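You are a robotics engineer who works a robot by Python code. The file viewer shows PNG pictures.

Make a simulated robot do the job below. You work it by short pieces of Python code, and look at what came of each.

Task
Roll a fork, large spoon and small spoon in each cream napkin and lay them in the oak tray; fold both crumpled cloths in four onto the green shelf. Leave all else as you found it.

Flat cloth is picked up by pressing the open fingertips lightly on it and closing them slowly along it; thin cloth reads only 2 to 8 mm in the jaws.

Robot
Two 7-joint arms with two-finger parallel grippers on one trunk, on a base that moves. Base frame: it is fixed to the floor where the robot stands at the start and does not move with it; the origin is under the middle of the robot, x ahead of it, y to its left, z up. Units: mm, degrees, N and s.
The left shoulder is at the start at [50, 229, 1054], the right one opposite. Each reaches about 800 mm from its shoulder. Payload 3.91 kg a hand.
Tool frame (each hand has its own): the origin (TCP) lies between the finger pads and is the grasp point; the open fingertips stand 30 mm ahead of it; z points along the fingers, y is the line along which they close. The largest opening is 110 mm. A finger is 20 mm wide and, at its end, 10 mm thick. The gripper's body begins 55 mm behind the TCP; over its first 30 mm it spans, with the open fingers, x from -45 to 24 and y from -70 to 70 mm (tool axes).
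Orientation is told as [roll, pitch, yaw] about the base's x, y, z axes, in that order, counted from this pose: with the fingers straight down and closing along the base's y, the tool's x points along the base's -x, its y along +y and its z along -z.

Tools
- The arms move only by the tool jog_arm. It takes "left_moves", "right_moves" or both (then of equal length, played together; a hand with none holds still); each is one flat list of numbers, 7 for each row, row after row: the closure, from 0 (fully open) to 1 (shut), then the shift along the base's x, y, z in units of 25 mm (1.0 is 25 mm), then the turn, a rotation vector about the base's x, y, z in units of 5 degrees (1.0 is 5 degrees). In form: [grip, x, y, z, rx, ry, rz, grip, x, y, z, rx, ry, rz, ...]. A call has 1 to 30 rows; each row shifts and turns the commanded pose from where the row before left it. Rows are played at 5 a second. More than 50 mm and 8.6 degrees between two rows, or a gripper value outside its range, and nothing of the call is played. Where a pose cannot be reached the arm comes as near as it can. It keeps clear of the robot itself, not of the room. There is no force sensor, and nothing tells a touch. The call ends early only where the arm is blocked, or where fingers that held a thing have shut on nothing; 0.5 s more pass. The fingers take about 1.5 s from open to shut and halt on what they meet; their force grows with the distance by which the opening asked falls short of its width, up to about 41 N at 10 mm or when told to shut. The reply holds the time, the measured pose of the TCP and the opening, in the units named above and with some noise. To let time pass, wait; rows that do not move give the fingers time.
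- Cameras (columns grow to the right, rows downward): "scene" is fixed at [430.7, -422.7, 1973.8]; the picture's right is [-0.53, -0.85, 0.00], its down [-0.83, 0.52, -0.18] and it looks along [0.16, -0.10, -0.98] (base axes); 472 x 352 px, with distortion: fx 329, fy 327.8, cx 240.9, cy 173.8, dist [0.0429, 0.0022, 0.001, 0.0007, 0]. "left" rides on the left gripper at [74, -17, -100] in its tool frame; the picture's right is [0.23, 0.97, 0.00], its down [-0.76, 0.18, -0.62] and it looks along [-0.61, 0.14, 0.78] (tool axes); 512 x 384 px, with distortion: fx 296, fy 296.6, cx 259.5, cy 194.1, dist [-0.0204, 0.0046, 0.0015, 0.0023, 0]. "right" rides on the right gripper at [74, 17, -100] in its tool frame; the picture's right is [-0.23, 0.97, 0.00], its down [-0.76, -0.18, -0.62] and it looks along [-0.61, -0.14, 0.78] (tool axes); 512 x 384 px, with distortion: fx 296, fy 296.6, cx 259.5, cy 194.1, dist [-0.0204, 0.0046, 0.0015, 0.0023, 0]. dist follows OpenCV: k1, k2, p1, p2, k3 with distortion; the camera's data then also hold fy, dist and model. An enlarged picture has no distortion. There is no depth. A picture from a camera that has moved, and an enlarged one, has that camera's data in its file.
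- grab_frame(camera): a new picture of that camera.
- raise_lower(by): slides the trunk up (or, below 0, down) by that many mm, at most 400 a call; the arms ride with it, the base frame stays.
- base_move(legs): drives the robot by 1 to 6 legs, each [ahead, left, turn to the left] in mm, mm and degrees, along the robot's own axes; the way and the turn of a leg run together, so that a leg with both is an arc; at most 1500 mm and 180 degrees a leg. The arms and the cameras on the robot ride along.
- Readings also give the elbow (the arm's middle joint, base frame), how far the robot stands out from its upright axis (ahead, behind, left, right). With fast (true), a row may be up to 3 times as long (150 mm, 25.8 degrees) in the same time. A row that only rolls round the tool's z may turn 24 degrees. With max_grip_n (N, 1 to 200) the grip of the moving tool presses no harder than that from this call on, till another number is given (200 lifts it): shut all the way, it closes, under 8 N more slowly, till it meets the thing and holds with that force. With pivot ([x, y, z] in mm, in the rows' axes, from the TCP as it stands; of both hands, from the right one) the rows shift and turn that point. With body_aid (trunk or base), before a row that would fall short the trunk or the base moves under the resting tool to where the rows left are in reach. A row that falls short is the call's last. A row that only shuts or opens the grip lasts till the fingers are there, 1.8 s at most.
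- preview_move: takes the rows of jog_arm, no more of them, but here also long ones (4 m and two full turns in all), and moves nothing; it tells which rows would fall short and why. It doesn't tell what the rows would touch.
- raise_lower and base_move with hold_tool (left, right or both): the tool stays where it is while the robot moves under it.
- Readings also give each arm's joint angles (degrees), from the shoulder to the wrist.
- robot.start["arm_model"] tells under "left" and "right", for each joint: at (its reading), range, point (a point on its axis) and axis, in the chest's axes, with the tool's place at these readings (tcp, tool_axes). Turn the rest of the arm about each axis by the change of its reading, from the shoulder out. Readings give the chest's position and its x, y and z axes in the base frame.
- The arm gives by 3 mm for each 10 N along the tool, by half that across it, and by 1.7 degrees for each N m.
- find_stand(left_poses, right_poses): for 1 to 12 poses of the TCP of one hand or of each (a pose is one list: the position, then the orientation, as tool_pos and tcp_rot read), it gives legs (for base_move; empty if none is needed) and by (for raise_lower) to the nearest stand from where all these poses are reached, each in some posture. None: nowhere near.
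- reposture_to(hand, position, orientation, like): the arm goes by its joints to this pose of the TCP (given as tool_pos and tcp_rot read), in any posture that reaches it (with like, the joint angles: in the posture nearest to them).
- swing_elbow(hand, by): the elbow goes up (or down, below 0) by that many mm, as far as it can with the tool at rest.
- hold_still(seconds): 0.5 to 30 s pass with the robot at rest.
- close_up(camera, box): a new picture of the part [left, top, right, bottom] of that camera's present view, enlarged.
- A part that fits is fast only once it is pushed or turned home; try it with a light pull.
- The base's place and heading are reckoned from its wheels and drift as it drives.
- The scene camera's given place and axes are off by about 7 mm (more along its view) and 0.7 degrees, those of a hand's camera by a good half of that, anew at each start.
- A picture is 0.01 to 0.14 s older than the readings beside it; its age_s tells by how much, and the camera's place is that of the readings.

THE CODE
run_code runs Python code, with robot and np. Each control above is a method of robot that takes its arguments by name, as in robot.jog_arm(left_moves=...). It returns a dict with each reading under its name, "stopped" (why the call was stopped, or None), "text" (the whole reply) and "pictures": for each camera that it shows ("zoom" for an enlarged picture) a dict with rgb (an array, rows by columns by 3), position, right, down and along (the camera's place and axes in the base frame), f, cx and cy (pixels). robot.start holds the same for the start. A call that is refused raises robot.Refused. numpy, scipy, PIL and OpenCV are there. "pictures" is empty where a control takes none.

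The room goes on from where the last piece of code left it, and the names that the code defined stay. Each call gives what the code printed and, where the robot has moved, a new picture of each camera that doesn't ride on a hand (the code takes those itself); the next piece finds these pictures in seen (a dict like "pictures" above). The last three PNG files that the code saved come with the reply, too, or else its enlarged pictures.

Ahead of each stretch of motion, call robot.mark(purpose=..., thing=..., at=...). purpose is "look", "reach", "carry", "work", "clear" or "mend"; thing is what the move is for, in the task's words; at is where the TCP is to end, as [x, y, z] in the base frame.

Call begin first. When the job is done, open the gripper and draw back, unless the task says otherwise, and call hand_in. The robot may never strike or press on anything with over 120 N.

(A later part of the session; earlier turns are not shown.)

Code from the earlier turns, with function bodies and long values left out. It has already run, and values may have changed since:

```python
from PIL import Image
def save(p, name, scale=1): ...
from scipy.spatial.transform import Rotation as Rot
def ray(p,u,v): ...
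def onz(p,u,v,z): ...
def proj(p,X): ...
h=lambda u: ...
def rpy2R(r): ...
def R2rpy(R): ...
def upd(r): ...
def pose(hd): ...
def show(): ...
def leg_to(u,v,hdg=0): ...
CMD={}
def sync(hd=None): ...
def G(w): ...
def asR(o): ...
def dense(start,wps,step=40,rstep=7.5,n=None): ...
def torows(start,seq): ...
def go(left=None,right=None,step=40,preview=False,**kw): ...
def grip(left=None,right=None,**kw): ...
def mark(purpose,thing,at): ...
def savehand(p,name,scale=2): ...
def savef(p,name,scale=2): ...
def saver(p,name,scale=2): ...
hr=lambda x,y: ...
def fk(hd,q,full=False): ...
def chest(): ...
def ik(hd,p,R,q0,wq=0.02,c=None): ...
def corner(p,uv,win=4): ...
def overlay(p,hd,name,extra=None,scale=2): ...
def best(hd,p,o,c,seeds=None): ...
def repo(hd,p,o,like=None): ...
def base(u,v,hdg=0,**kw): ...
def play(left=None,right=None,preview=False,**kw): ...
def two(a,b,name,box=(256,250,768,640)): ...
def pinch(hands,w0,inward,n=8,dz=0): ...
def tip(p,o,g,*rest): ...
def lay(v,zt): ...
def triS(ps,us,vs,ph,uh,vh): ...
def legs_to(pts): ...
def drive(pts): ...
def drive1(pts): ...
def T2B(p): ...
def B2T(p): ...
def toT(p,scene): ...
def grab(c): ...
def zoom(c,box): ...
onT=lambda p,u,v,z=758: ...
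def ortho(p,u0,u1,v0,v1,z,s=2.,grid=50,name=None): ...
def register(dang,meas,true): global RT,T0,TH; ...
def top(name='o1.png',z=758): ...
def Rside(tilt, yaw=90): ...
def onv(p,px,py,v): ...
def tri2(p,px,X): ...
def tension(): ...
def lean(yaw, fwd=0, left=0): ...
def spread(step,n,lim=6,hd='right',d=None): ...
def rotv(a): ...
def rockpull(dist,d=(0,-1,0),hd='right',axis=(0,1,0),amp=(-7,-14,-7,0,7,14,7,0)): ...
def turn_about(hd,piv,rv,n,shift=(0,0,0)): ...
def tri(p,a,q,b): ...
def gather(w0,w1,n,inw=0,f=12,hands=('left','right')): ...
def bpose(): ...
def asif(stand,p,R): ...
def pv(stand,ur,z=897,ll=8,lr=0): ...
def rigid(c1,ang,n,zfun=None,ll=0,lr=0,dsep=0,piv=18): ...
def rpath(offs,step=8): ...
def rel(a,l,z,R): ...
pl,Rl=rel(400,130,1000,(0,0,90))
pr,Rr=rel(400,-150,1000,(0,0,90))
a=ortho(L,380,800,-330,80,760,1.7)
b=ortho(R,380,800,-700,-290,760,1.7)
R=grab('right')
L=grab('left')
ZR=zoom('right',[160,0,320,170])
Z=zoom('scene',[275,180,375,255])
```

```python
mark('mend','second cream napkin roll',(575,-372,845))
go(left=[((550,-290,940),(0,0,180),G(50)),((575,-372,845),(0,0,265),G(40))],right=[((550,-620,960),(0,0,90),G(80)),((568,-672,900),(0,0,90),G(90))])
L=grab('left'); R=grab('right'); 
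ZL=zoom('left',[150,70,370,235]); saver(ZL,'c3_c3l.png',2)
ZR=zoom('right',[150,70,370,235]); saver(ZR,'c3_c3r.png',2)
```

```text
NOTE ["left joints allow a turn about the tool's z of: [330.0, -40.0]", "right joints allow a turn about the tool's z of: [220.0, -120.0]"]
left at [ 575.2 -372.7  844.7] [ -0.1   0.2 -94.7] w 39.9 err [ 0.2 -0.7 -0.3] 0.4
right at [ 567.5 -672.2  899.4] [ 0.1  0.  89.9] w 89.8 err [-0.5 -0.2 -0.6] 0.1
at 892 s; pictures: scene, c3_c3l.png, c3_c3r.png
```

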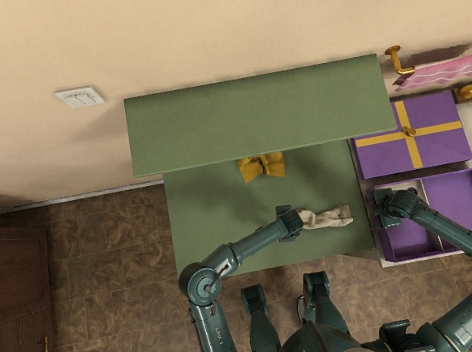

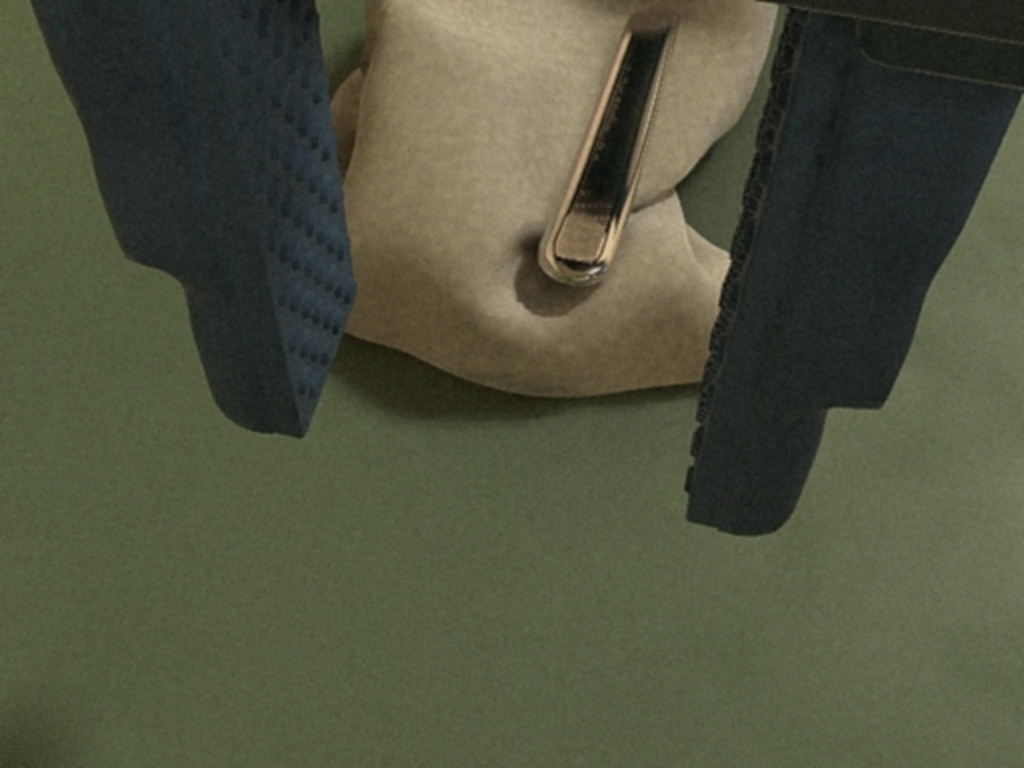

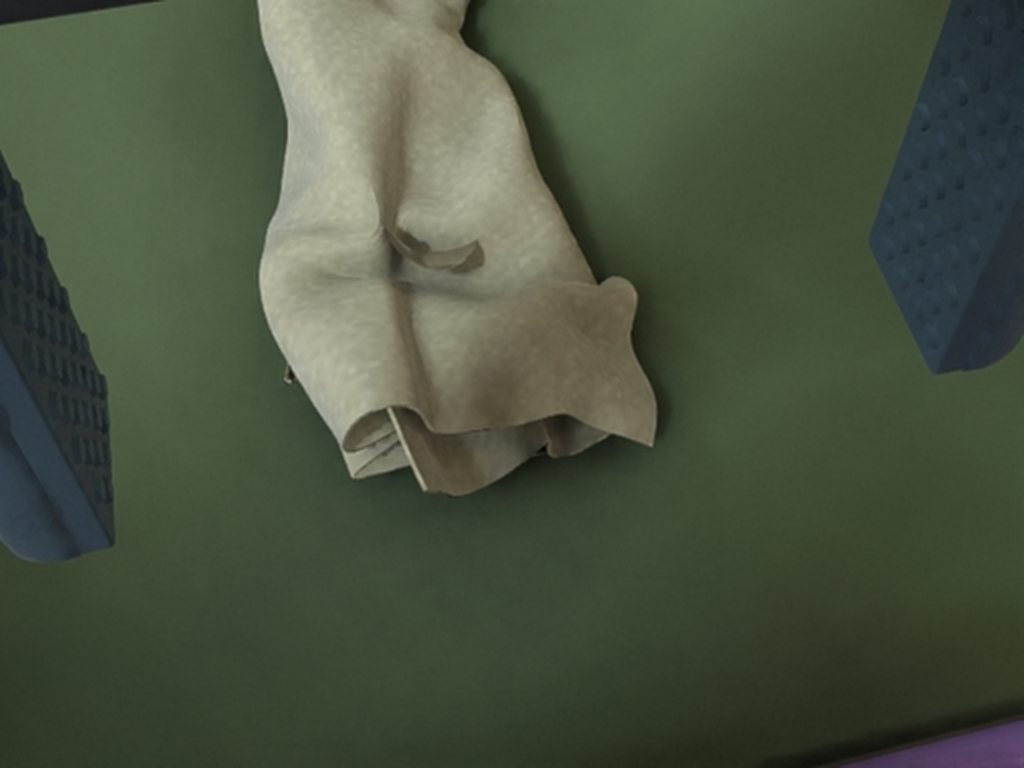

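```python
mark('mend','second cream napkin roll',(615,-415,792))
go(left=[((614,-408,818),(0,0,268),G(34))],step=25)
L=grab('left'); ZL=zoom('left',[170,70,350,205]); saver(ZL,'c3_c4l.png',2)
ortho(L,560,660,-480,-380,768,7,grid=10,name='c3_c4o.png');
```

```text
NOTE ["left joints allow a turn about the tool's z of: [320.0, -20.0]"]
left at [ 613.  -408.2  817.7] [ -0.4  -0.1 -91.8] w 33.0 err [-1.  -0.2 -0.3] 0.5
at 893 s; pictures: scene, c3_c4l.png, c3_c4o.png
```

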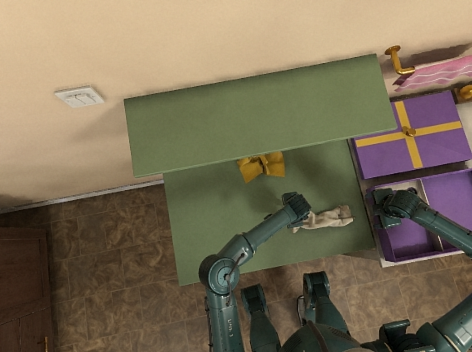

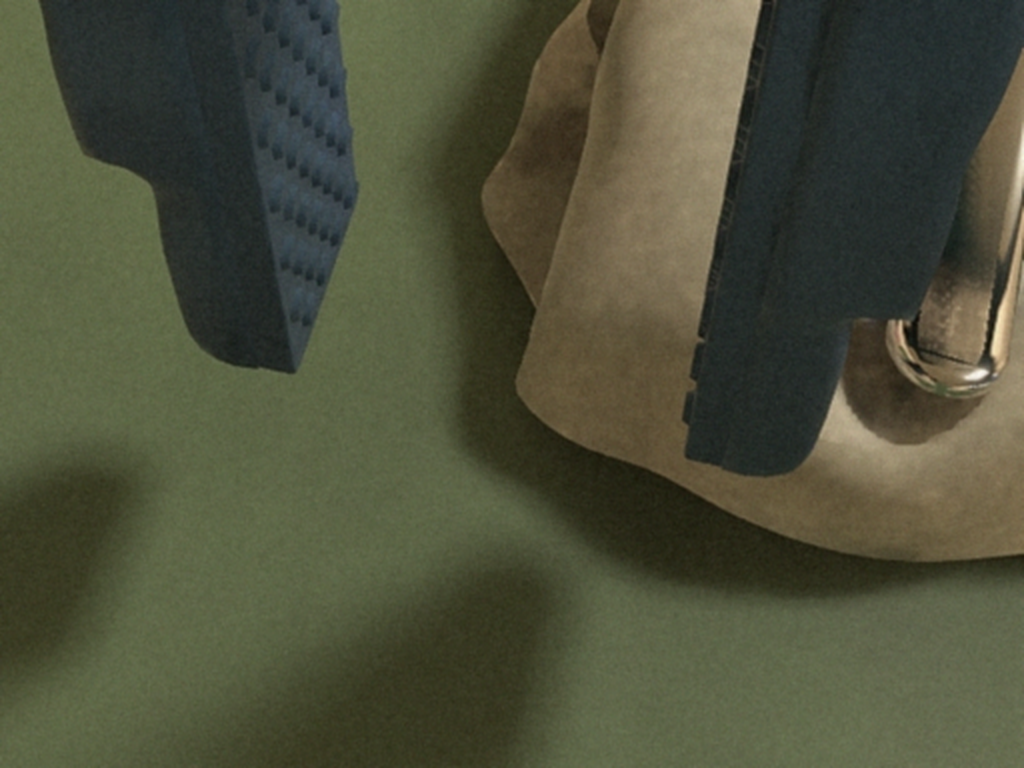

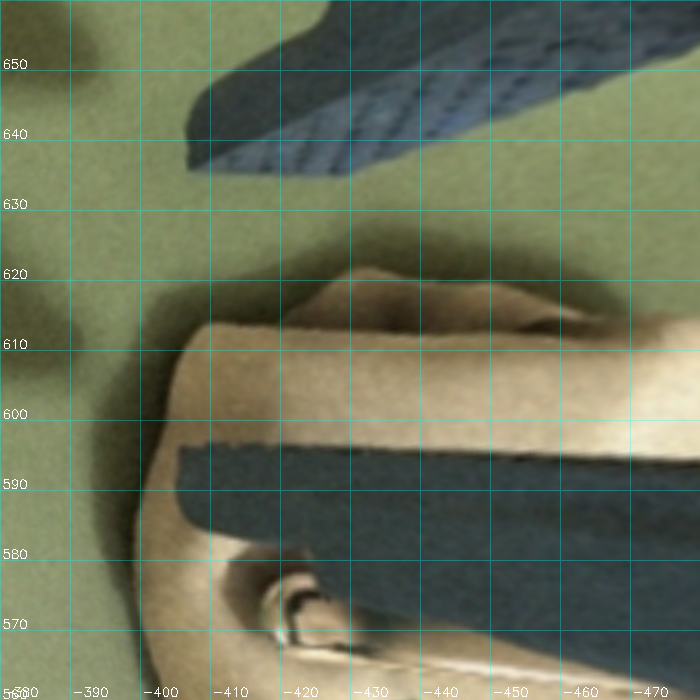

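```python
go(left=[((617,-414,800),(0,0,268),G(32),12),((617,-414,790),(0,0,268),G(32),6)])
p,Rr,_=CMD['left']
try:
    play(left=[(p+[-1.5*i,0,0],Rr,G(32-6.4*i)) for i in range(1,6)],max_grip_n=30)
except Exception as e: print(e)
grip(left=1.0)
L=grab('left'); ZL=zoom('left',[170,70,350,205]); saver(ZL,'c3_c5l.png',2)
```

```text
NOTE ["left joints allow a turn about the tool's z of: [320.0, -20.0]"]
left at [ 616.8 -414.7  791.6] [ -0.1  -0.1 -92. ] w 33.0 err [-0.2 -0.7  1.6] 0.1
NOTE ["left joints allow a turn about the tool's z of: [320.0, -20.0]"]
left at [ 609.8 -414.2  791.6] [ -0.2  -0.4 -92.2] w 1.7 err [ 0.3 -0.2  1.6] 0.5
NOTE ["left joints allow a turn about the tool's z of: [320.0, -20.0]"]
left at [ 609.6 -414.7  791.6] [ -0.1   0.  -91.7] w 1.7 err [ 0.1 -0.7  1.6] 0.3
at 896 s; pictures: scene, c3_c5l.png
```

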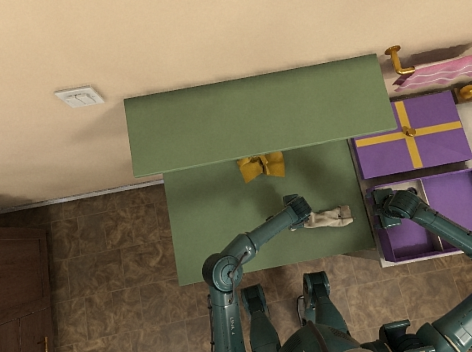

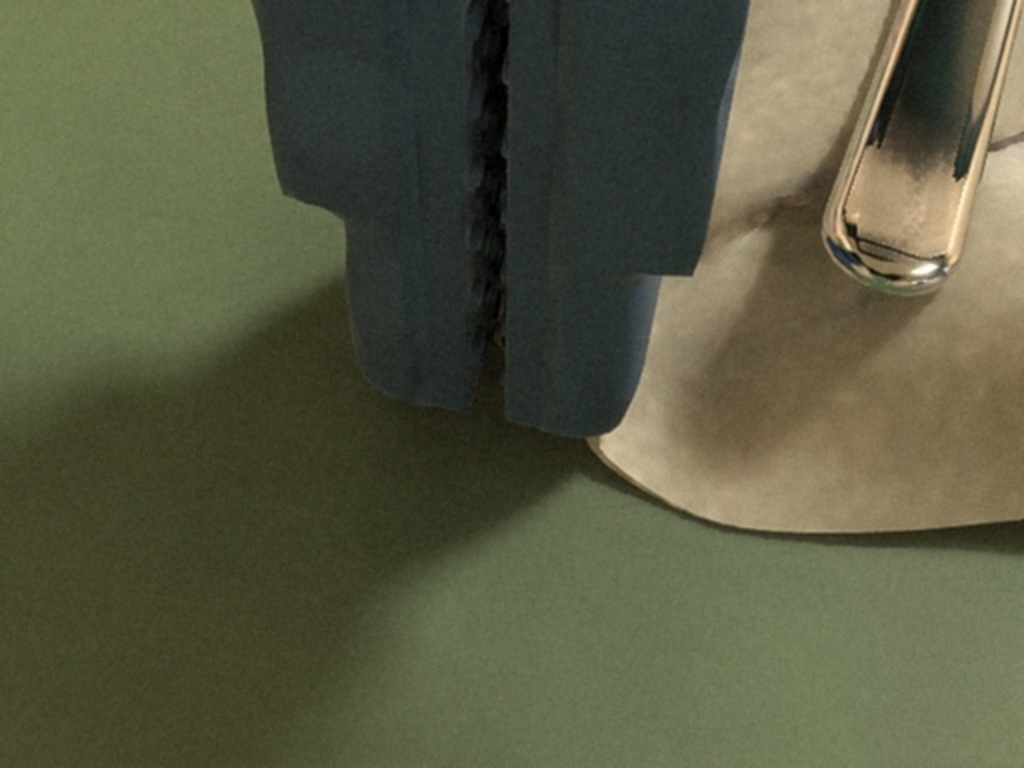

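```python
go(left=[((609,-404,797),(0,0,268),1.0,6),((606,-380,799),(0,0,268),1.0,14),((596,-100,799),(0,0,268),1.0,22)],
   right=[((570,-660,900),(0,0,90),G(90),6),((572,-640,895),(0,0,90),G(90),14),((590,-375,870),(0,0,90),G(70),22)])
L=grab('left'); R=grab('right'); ZR=zoom('right',[150,70,370,235]); saver(ZR,'c3_c6r.png',2)
Z=top('c3_c6o.png',765)
```

```text
NOTE ["left joints allow a turn about the tool's z of: [300.0, -40.0]", "right joints allow a turn about the tool's z of: [210.0, -150.0]"]
left at [595.4 -99.9 798.9] [ -0.3   0.  -91.7] w 1.7 err [-0.6  0.1 -0.1] 0.4
right at [ 589.6 -375.1  869.6] [-0.1  0.2 89.9] w 68.6 err [-0.4 -0.1 -0.4] 0.2
at 900 s; pictures: scene, c3_c6r.png, c3_c6o.png
```

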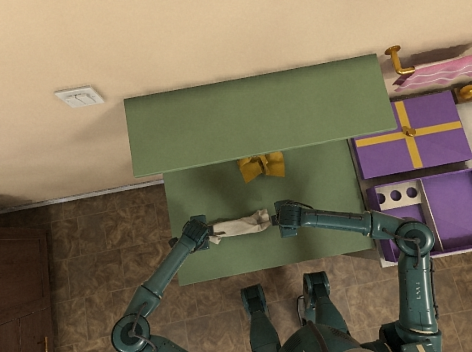

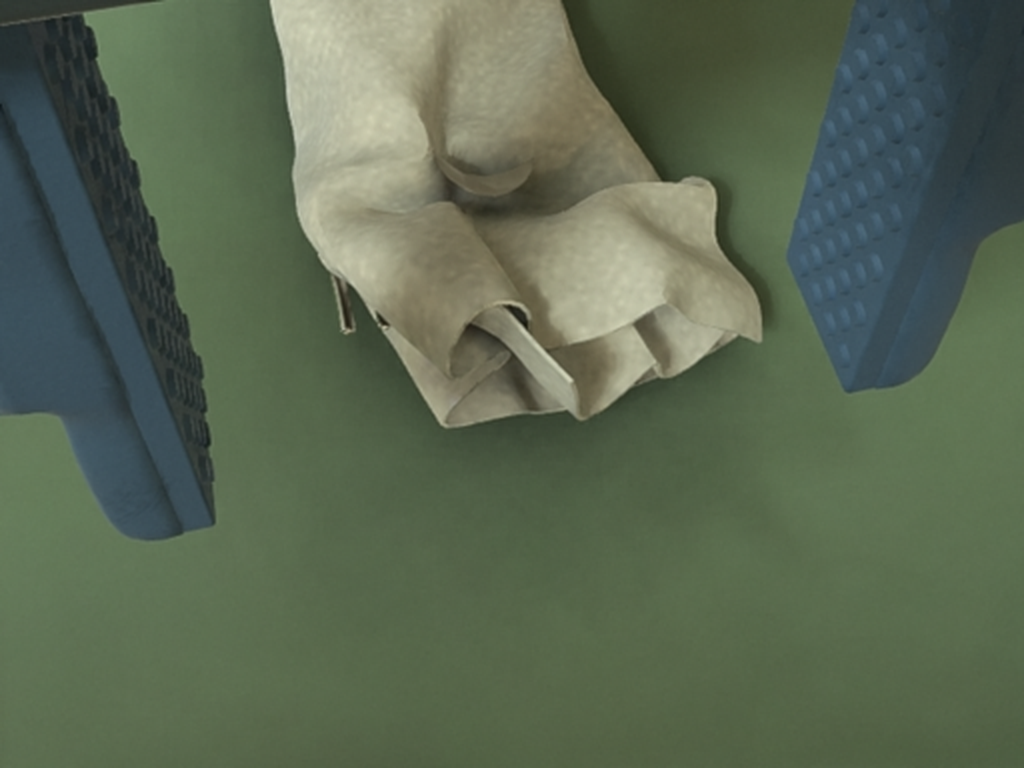

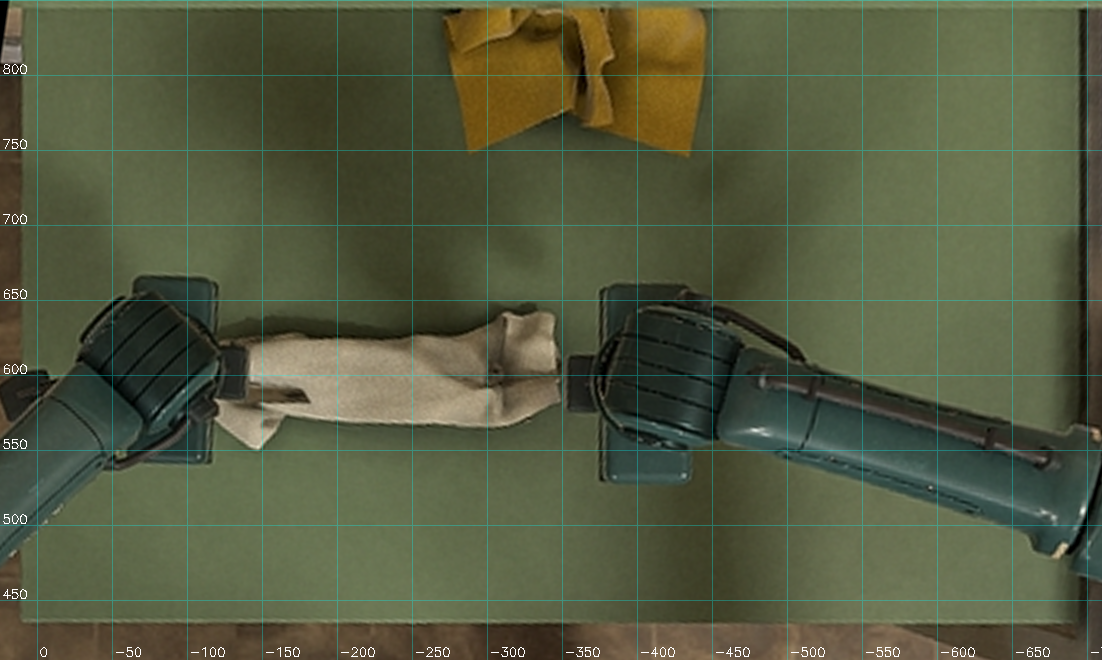

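```python
ortho(R,540,680,-390,-250,768,6,grid=10,name='c3_c7o.png')
Z=zoom('scene',[240,195,290,232.5]); ortho(Z,540,680,-390,-250,768,6,grid=10,name='c3_c7z.png');
```

```text
at 900 s; pictures: c3_c7o.png, c3_c7z.png
```

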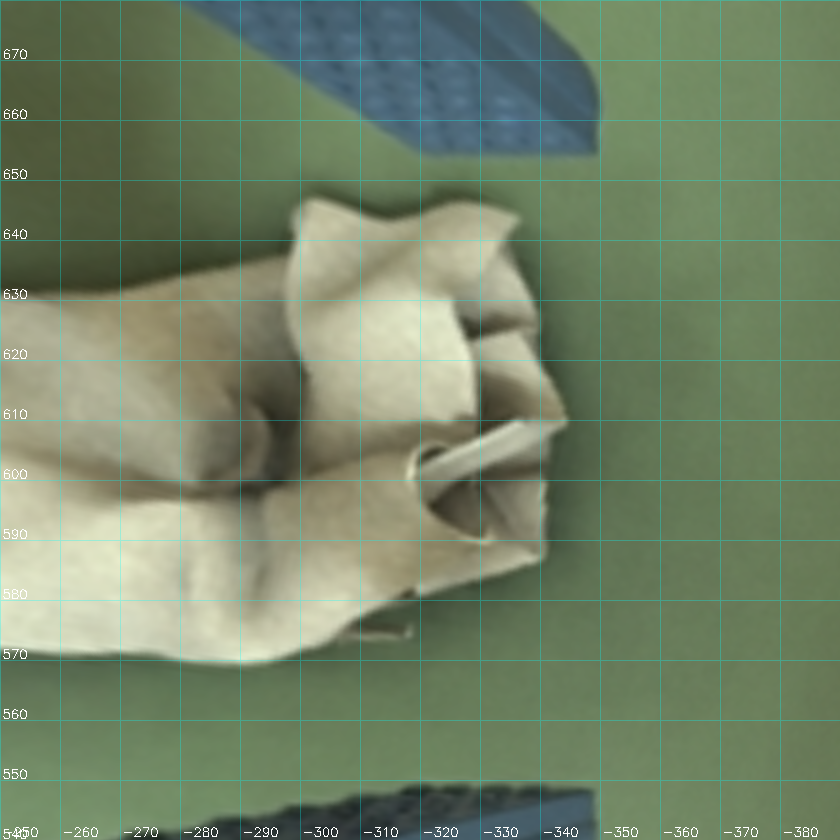

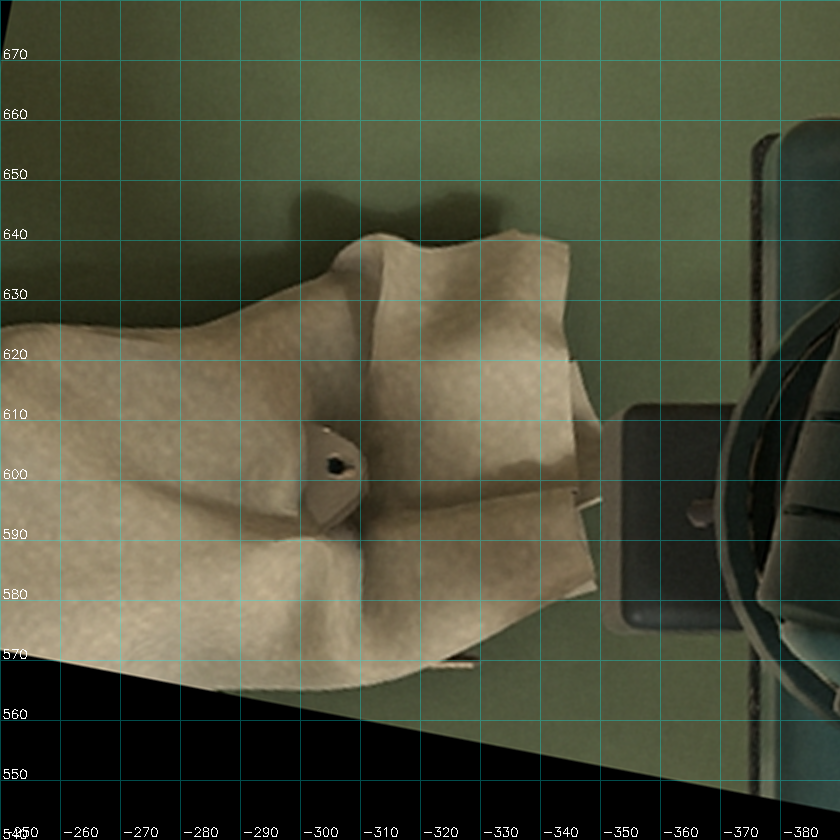

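```python
print(ZR['rgb'].shape)
zr=lambda x,y:(511-h(x),383-h(y))
for nm,p in [('corner',(760,340)),('ridge',(665,302)),('valley',(560,345)),('loop',(505,302)),('inner corner',(572,380)),('bottom',(585,420)),('spoon tip',(492,195)),('tine',(348,332))]:
    print(nm,[onv(ZR,*zr(*p),v).round() for v in ((-332,-337,-342) if nm not in('spoon tip','tine') else (-298,-303,-320))])
```

```text
(384, 512, 3)
corner [array([ 646., -332.,  761.]), array([ 643., -337.,  770.]), array([ 640., -342.,  779.])]
ridge [array([ 626., -332.,  780.]), array([ 624., -337.,  788.]), array([ 622., -342.,  796.])]
valley [array([ 609., -332.,  773.]), array([ 607., -337.,  781.]), array([ 605., -342.,  790.])]
loop [array([ 599., -332.,  789.]), array([ 598., -337.,  797.]), array([ 597., -342.,  805.])]
inner corner [array([ 611., -332.,  760.]), array([ 610., -337.,  769.]), array([ 608., -342.,  778.])]
bottom [array([ 614., -332.,  745.]), array([ 612., -337.,  754.]), array([ 611., -342.,  764.])]
spoon tip [array([ 605., -298.,  773.]), array([ 603., -303.,  779.]), array([ 600., -320.,  801.])]
tine [array([ 575., -298.,  737.]), array([ 575., -303.,  745.]), array([ 574., -320.,  771.])]
at 900 s; pictures: none, as the robot has not moved
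```

```python
mark('mend','second cream napkin roll',(626,-332,801))
go(right=[((622,-340,840),(0,0,90),G(32),20),((626,-332,820),(0,0,90),G(30),12),((626,-332,801),(0,0,90),G(30),7)])
R=grab('right'); ZR=zoom('right',[170,70,350,205]); saver(ZR,'c3_c8a.png',2)
grip(right=1.0,max_grip_n=30)
R=grab('right'); ZR=zoom('right',[170,70,350,205]); saver(ZR,'c3_c8b.png',2)
```

```text
NOTE ["right joints allow a turn about the tool's z of: [200.0, -150.0]"]
right at [ 626.  -332.8  801.2] [ 0.1  0.2 90. ] w 29.7 err [ 0.  -0.8  0.2] 0.2
NOTE ["right joints allow a turn about the tool's z of: [200.0, -150.0]"]
right at [ 625.8 -332.7  801.4] [ 0.2  0.2 90. ] w 2.0 err [-0.2 -0.7  0.4] 0.3
at 904 s; pictures: scene, c3_c8a.png, c3_c8b.png
```

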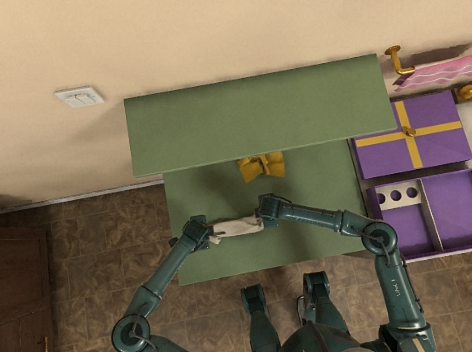

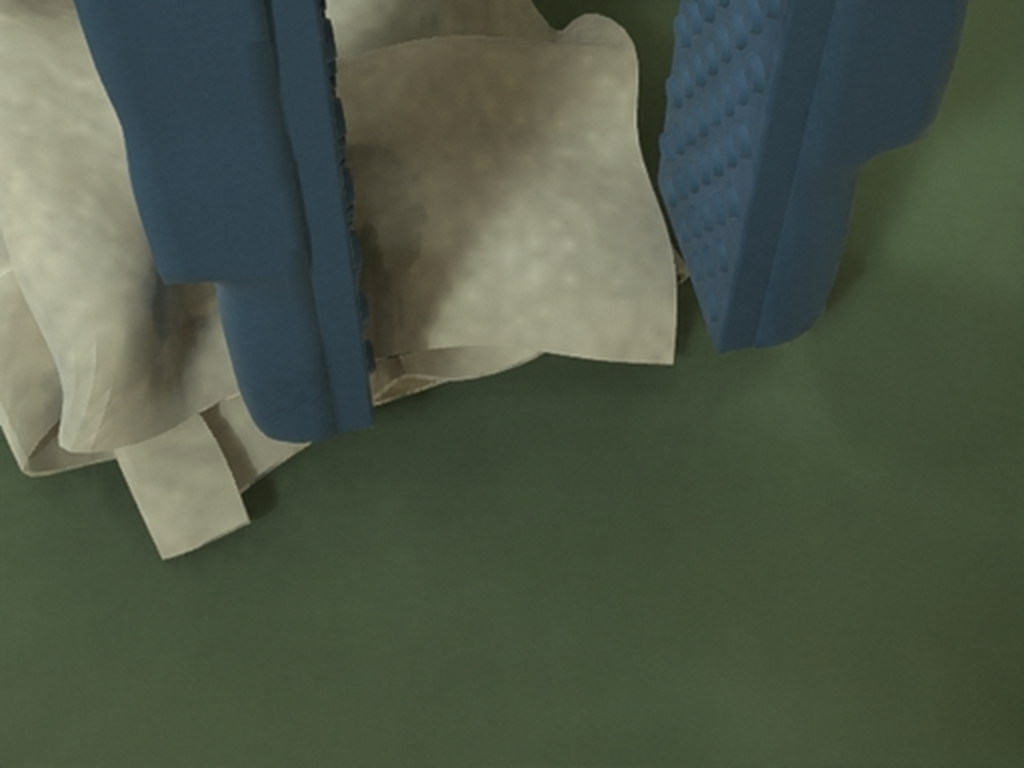

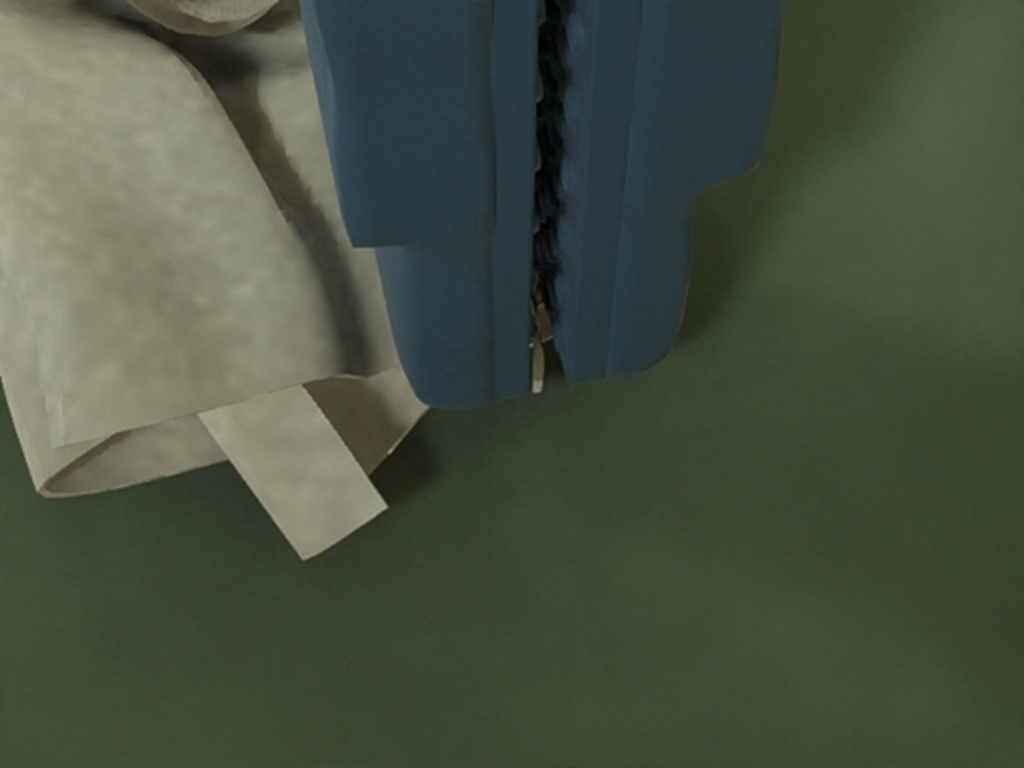

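```python
go(right=[((618,-345,815),(0,0,90),1.0,6),((600,-352,845),(0,0,90),1.0,8)])
print(tension())
R=grab('right'); ZR=zoom('right',[150,40,370,205]); saver(ZR,'c3_c9r.png',2)
Z=zoom('scene',[205,185,295,252.5]); save(Z,'c3_c9z.png',2)
```

```text
NOTE ["right joints allow a turn about the tool's z of: [210.0, -150.0]"]
right at [ 600.  -352.5  845.1] [ 0.1  0.1 90. ] w 2.0 err [-0.  -0.5  0.1] 0.1
-0.269136928724422
at 907 s; pictures: scene, c3_c9r.png, c3_c9z.png
```

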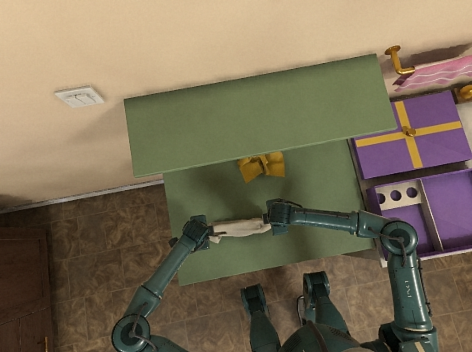

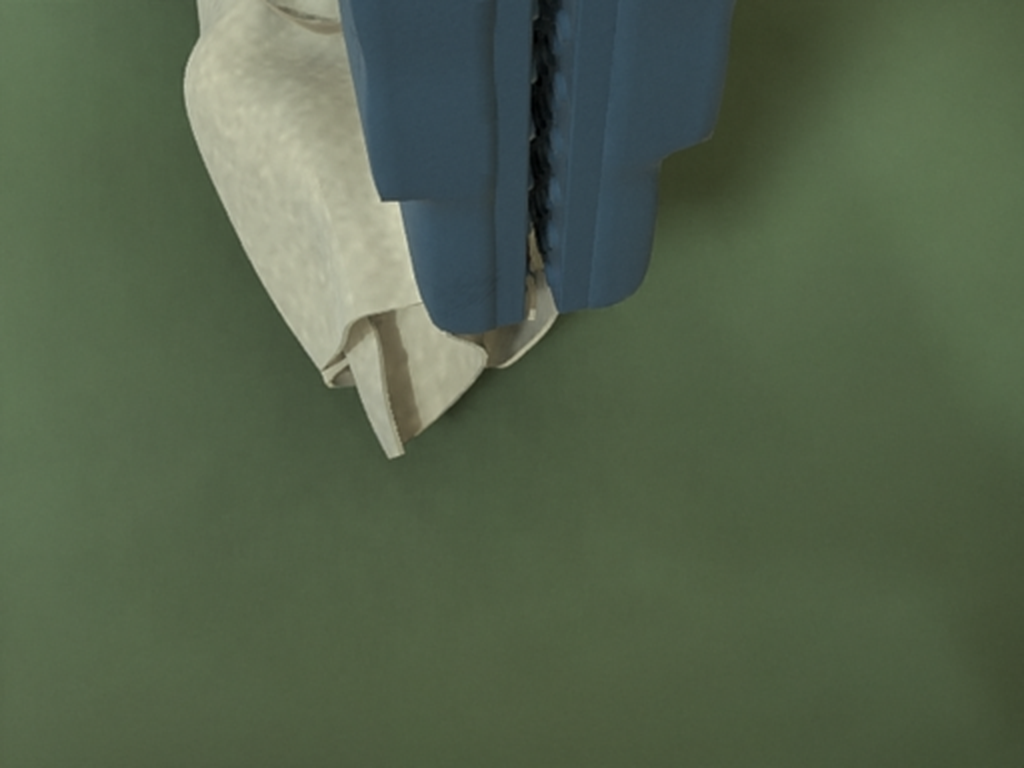

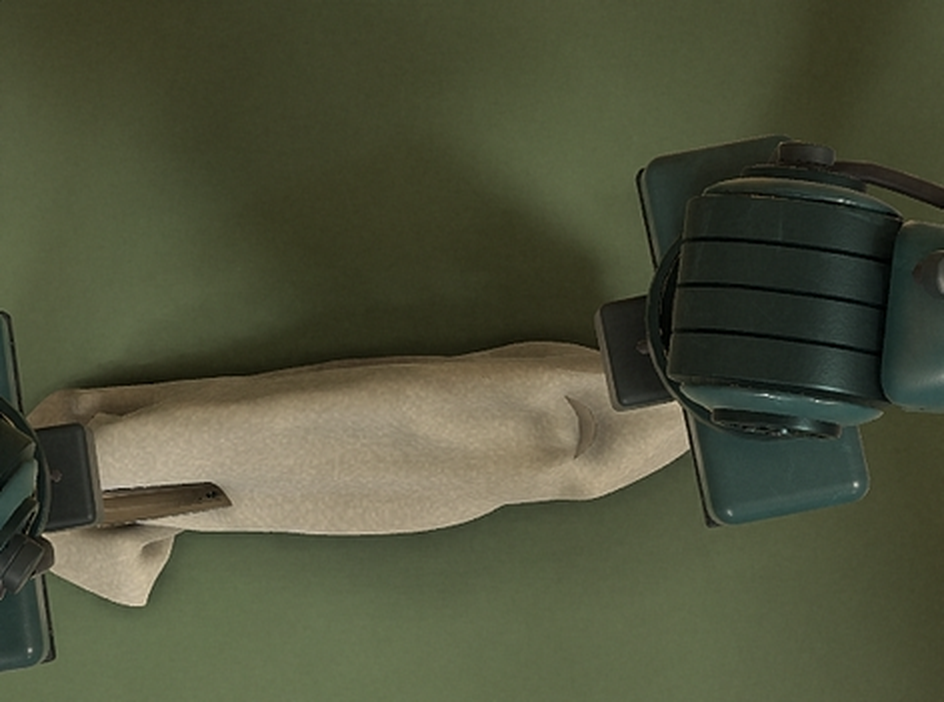

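```python
spread(5,5,lim=2.0,d=(0,-1,0.35))
R=grab('right'); ZR=zoom('right',[150,40,370,205]); saver(ZR,'c3_d1r.png',2)
Z=zoom('scene',[205,185,295,252.5]); save(Z,'c3_d1z.png',2)
```

```text
sep 262.0 tension mm -0.8 w 1.7 2.0
sep 266.0 tension mm 0.3 w 1.7 2.0
sep 271.0 tension mm 0.5 w 1.7 2.0
sep 275.0 tension mm 0.8 w 1.7 2.0
sep 278.0 tension mm 3.1 w 1.7 2.0
at 915 s; pictures: scene, c3_d1r.png, c3_d1z.png
```

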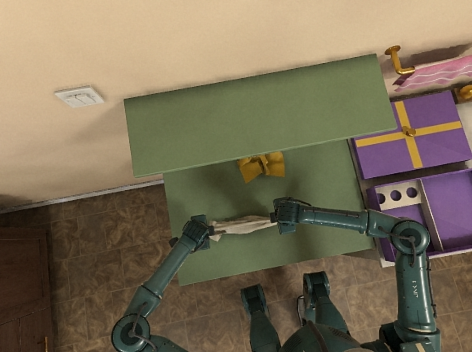

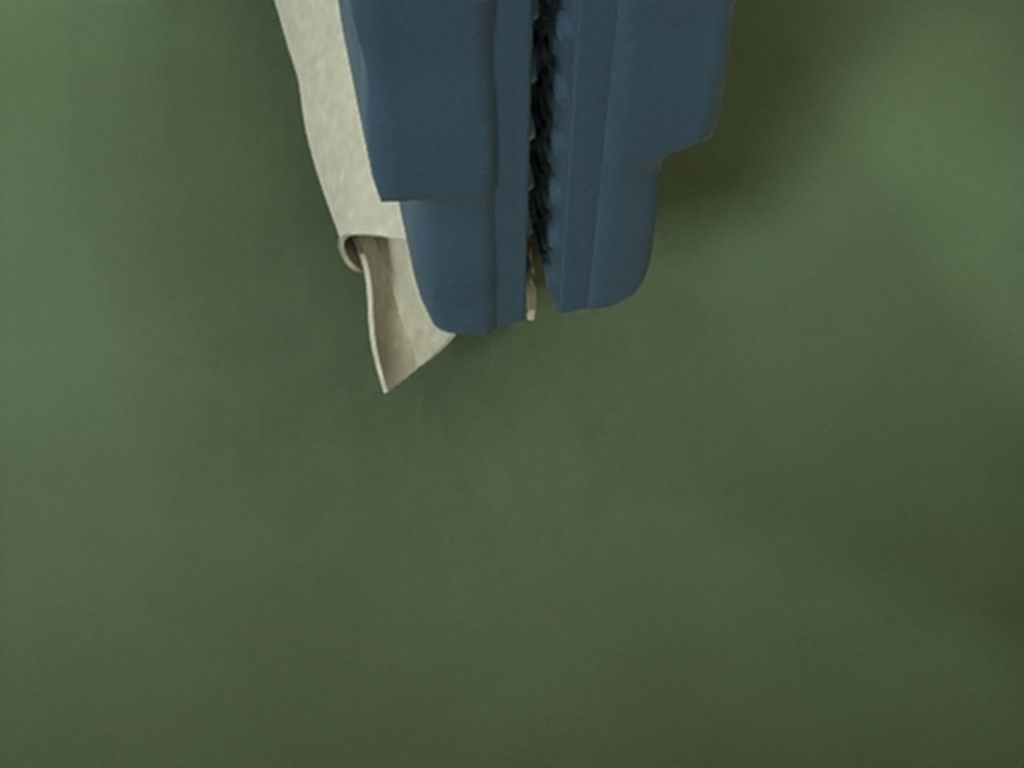

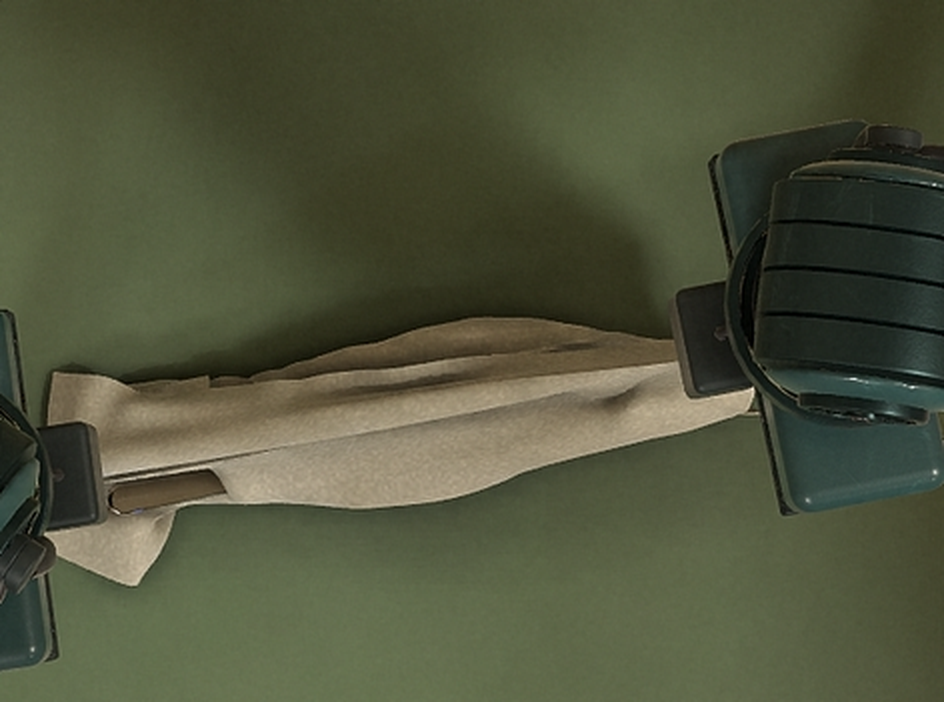

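```python
go(right=[((585,-352,858),(0,0,90),1.0,8),((545,-335,860),(0,0,90),1.0,10),((505,-315,840),(0,0,90),1.0,10)])
print(tension())
R=grab('right'); saver(R,'c3_d2r.png',2)
Z=zoom('scene',[205,185,295,252.5]); save(Z,'c3_d2z.png',2)
```

```text
NOTE ["right joints allow a turn about the tool's z of: [200.0, -170.0]"]
right at [ 504.4 -315.6  840.3] [ 0.1  0.2 90. ] w 2.0 err [-0.6 -0.6  0.3] 0.2
-1.1137328895874419
at 918 s; pictures: scene, c3_d2r.png, c3_d2z.png
```

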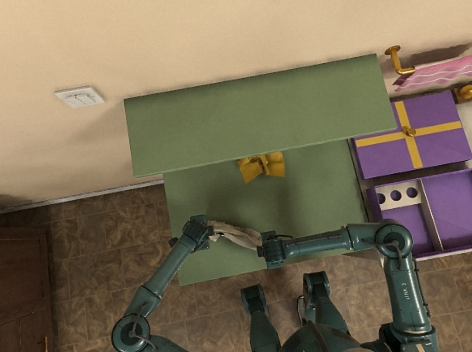

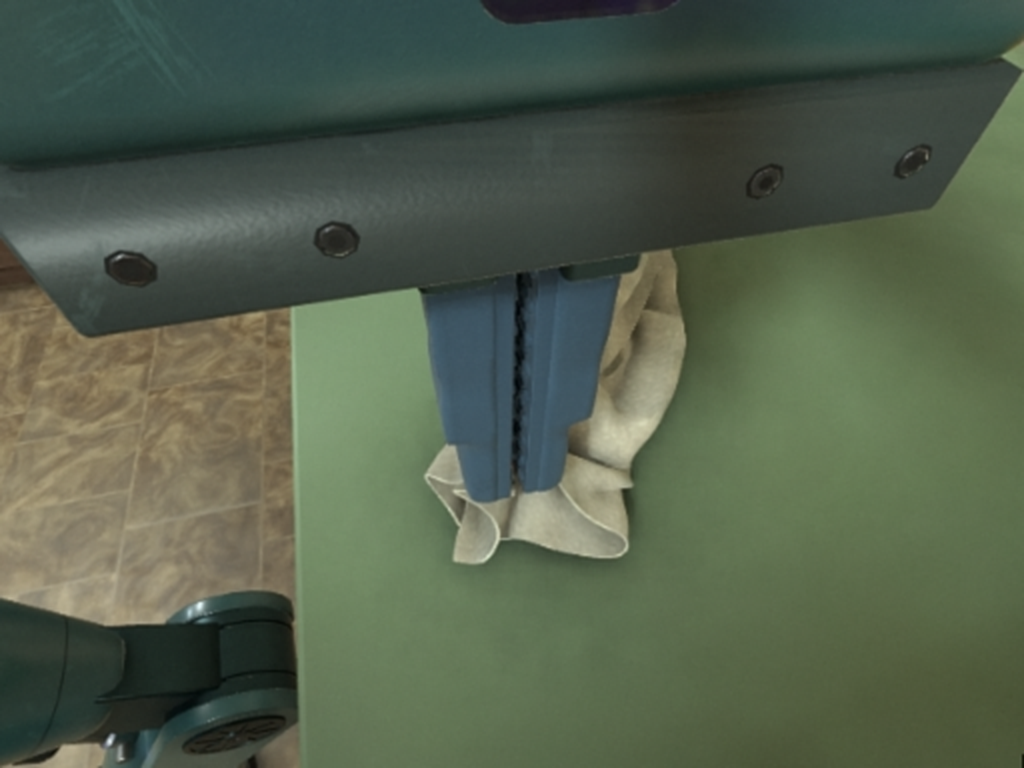

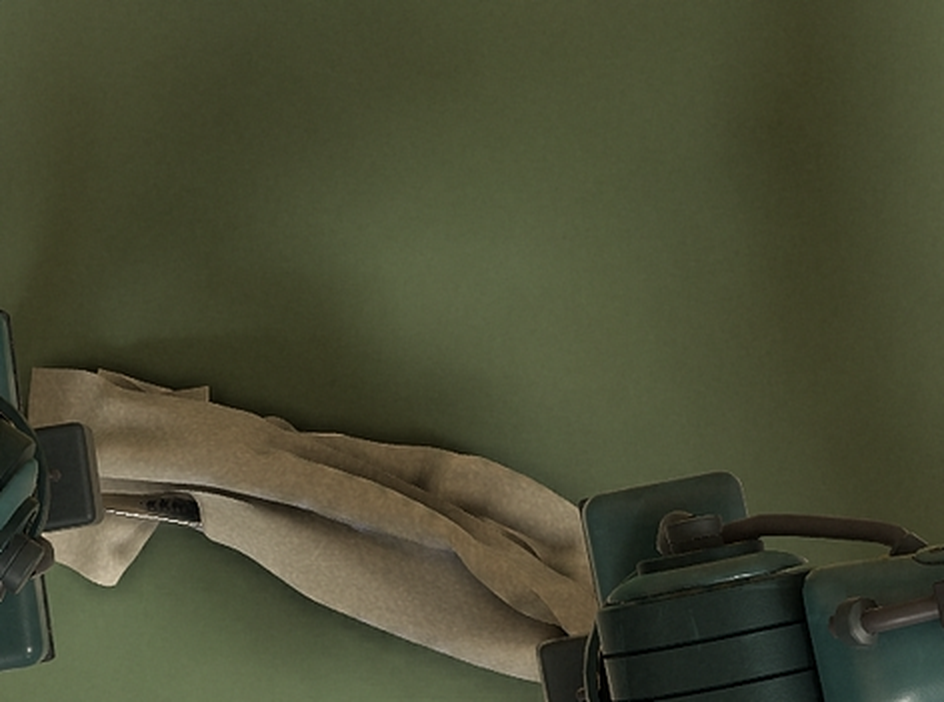

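```python
ZR=zoom('right',[140,85,350,260]); saver(ZR,'c3_d3r.png',2)
L=grab('left'); ZL=zoom('left',[120,60,400,270]); saver(ZL,'c3_d3l.png',2)
Z=zoom('scene',[215,215,275,260]); save(Z,'c3_d3z.png',2)
```

```text
at 919 s; pictures: c3_d3r.png, c3_d3l.png, c3_d3z.png
```

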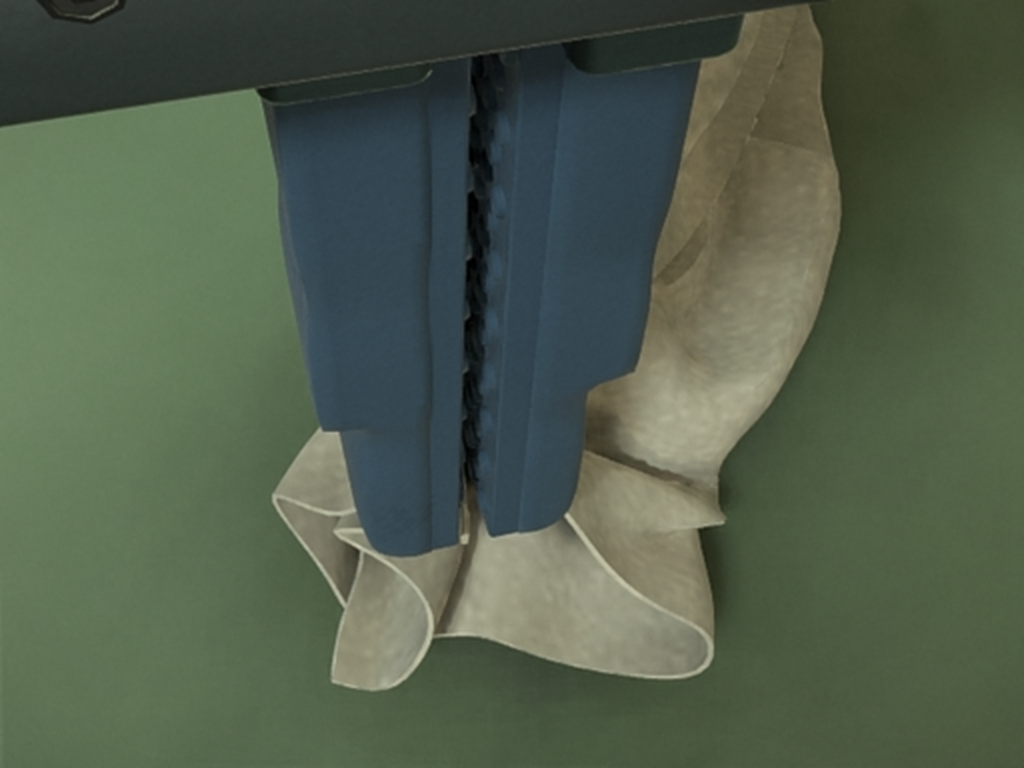

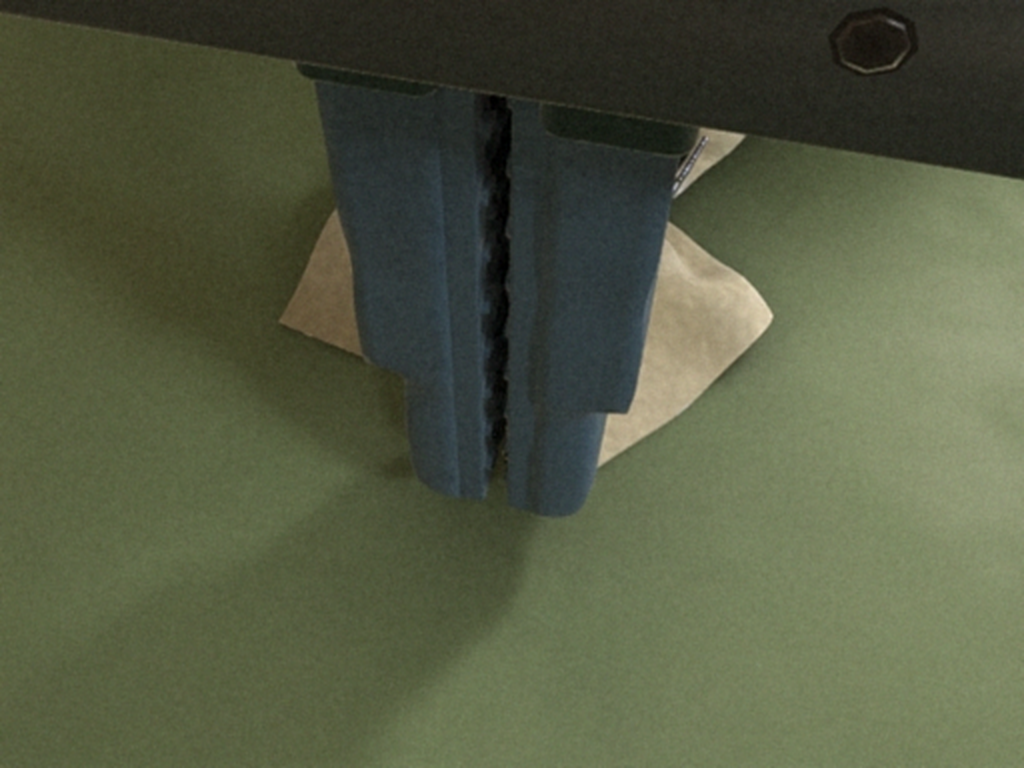

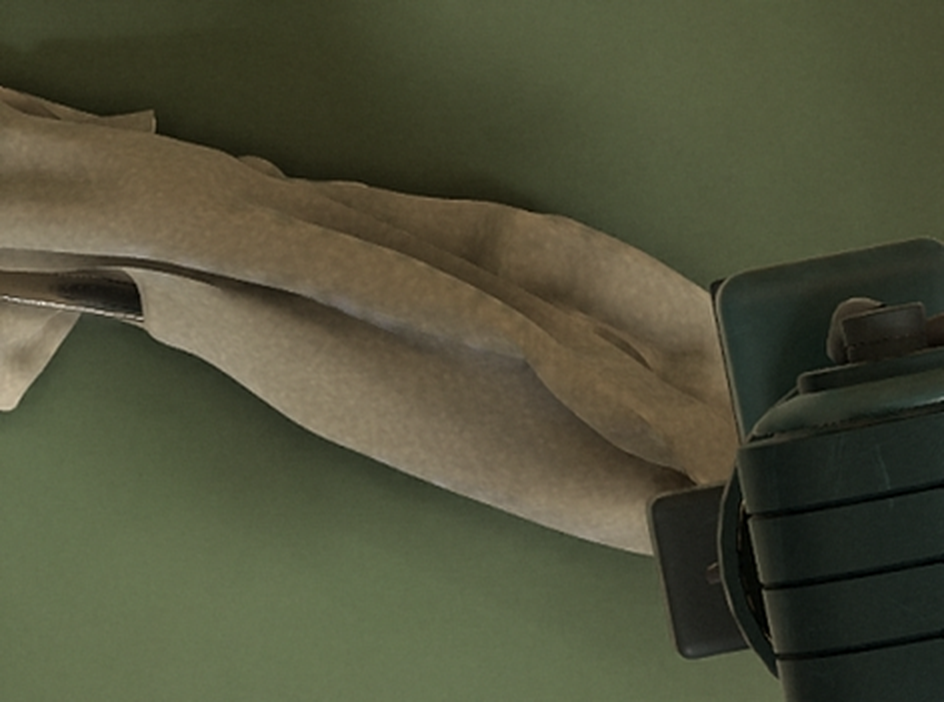

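```python
go(right=[((488,-308,820),(0,0,90),1.0,8),((474,-303,798),(0,0,90),1.0,8)])
grip(right=G(24))
go(right=[((472,-308,830),(0,0,90),G(30),12),((505,-345,865),(0,0,90),G(70),20)])
R=grab('right'); ZR=zoom('right',[150,70,370,235]); saver(ZR,'c3_d4r.png',2)
Z=zoom('scene',[205,195,295,262.5]); save(Z,'c3_d4z.png',2)
```

```text
NOTE ["right joints allow a turn about the tool's z of: [180.0, -180.0]"]
right at [ 474.4 -303.7  799.3] [ 0.   0.1 90. ] w 2.0 err [ 0.4 -0.7  1.3] 0.1
NOTE ["right joints allow a turn about the tool's z of: [180.0, -180.0]"]
right at [ 473.6 -303.7  798.7] [ 0.   0.1 90. ] w 24.1 err [-0.4 -0.7  0.7] 0.1
NOTE ["right joints allow a turn about the tool's z of: [210.0, -170.0]"]
right at [ 504.7 -346.   865.4] [ 0.  0. 90.] w 70.0 err [-0.3 -1.   0.4] 0.0
at 924 s; pictures: scene, c3_d4r.png, c3_d4z.png
```

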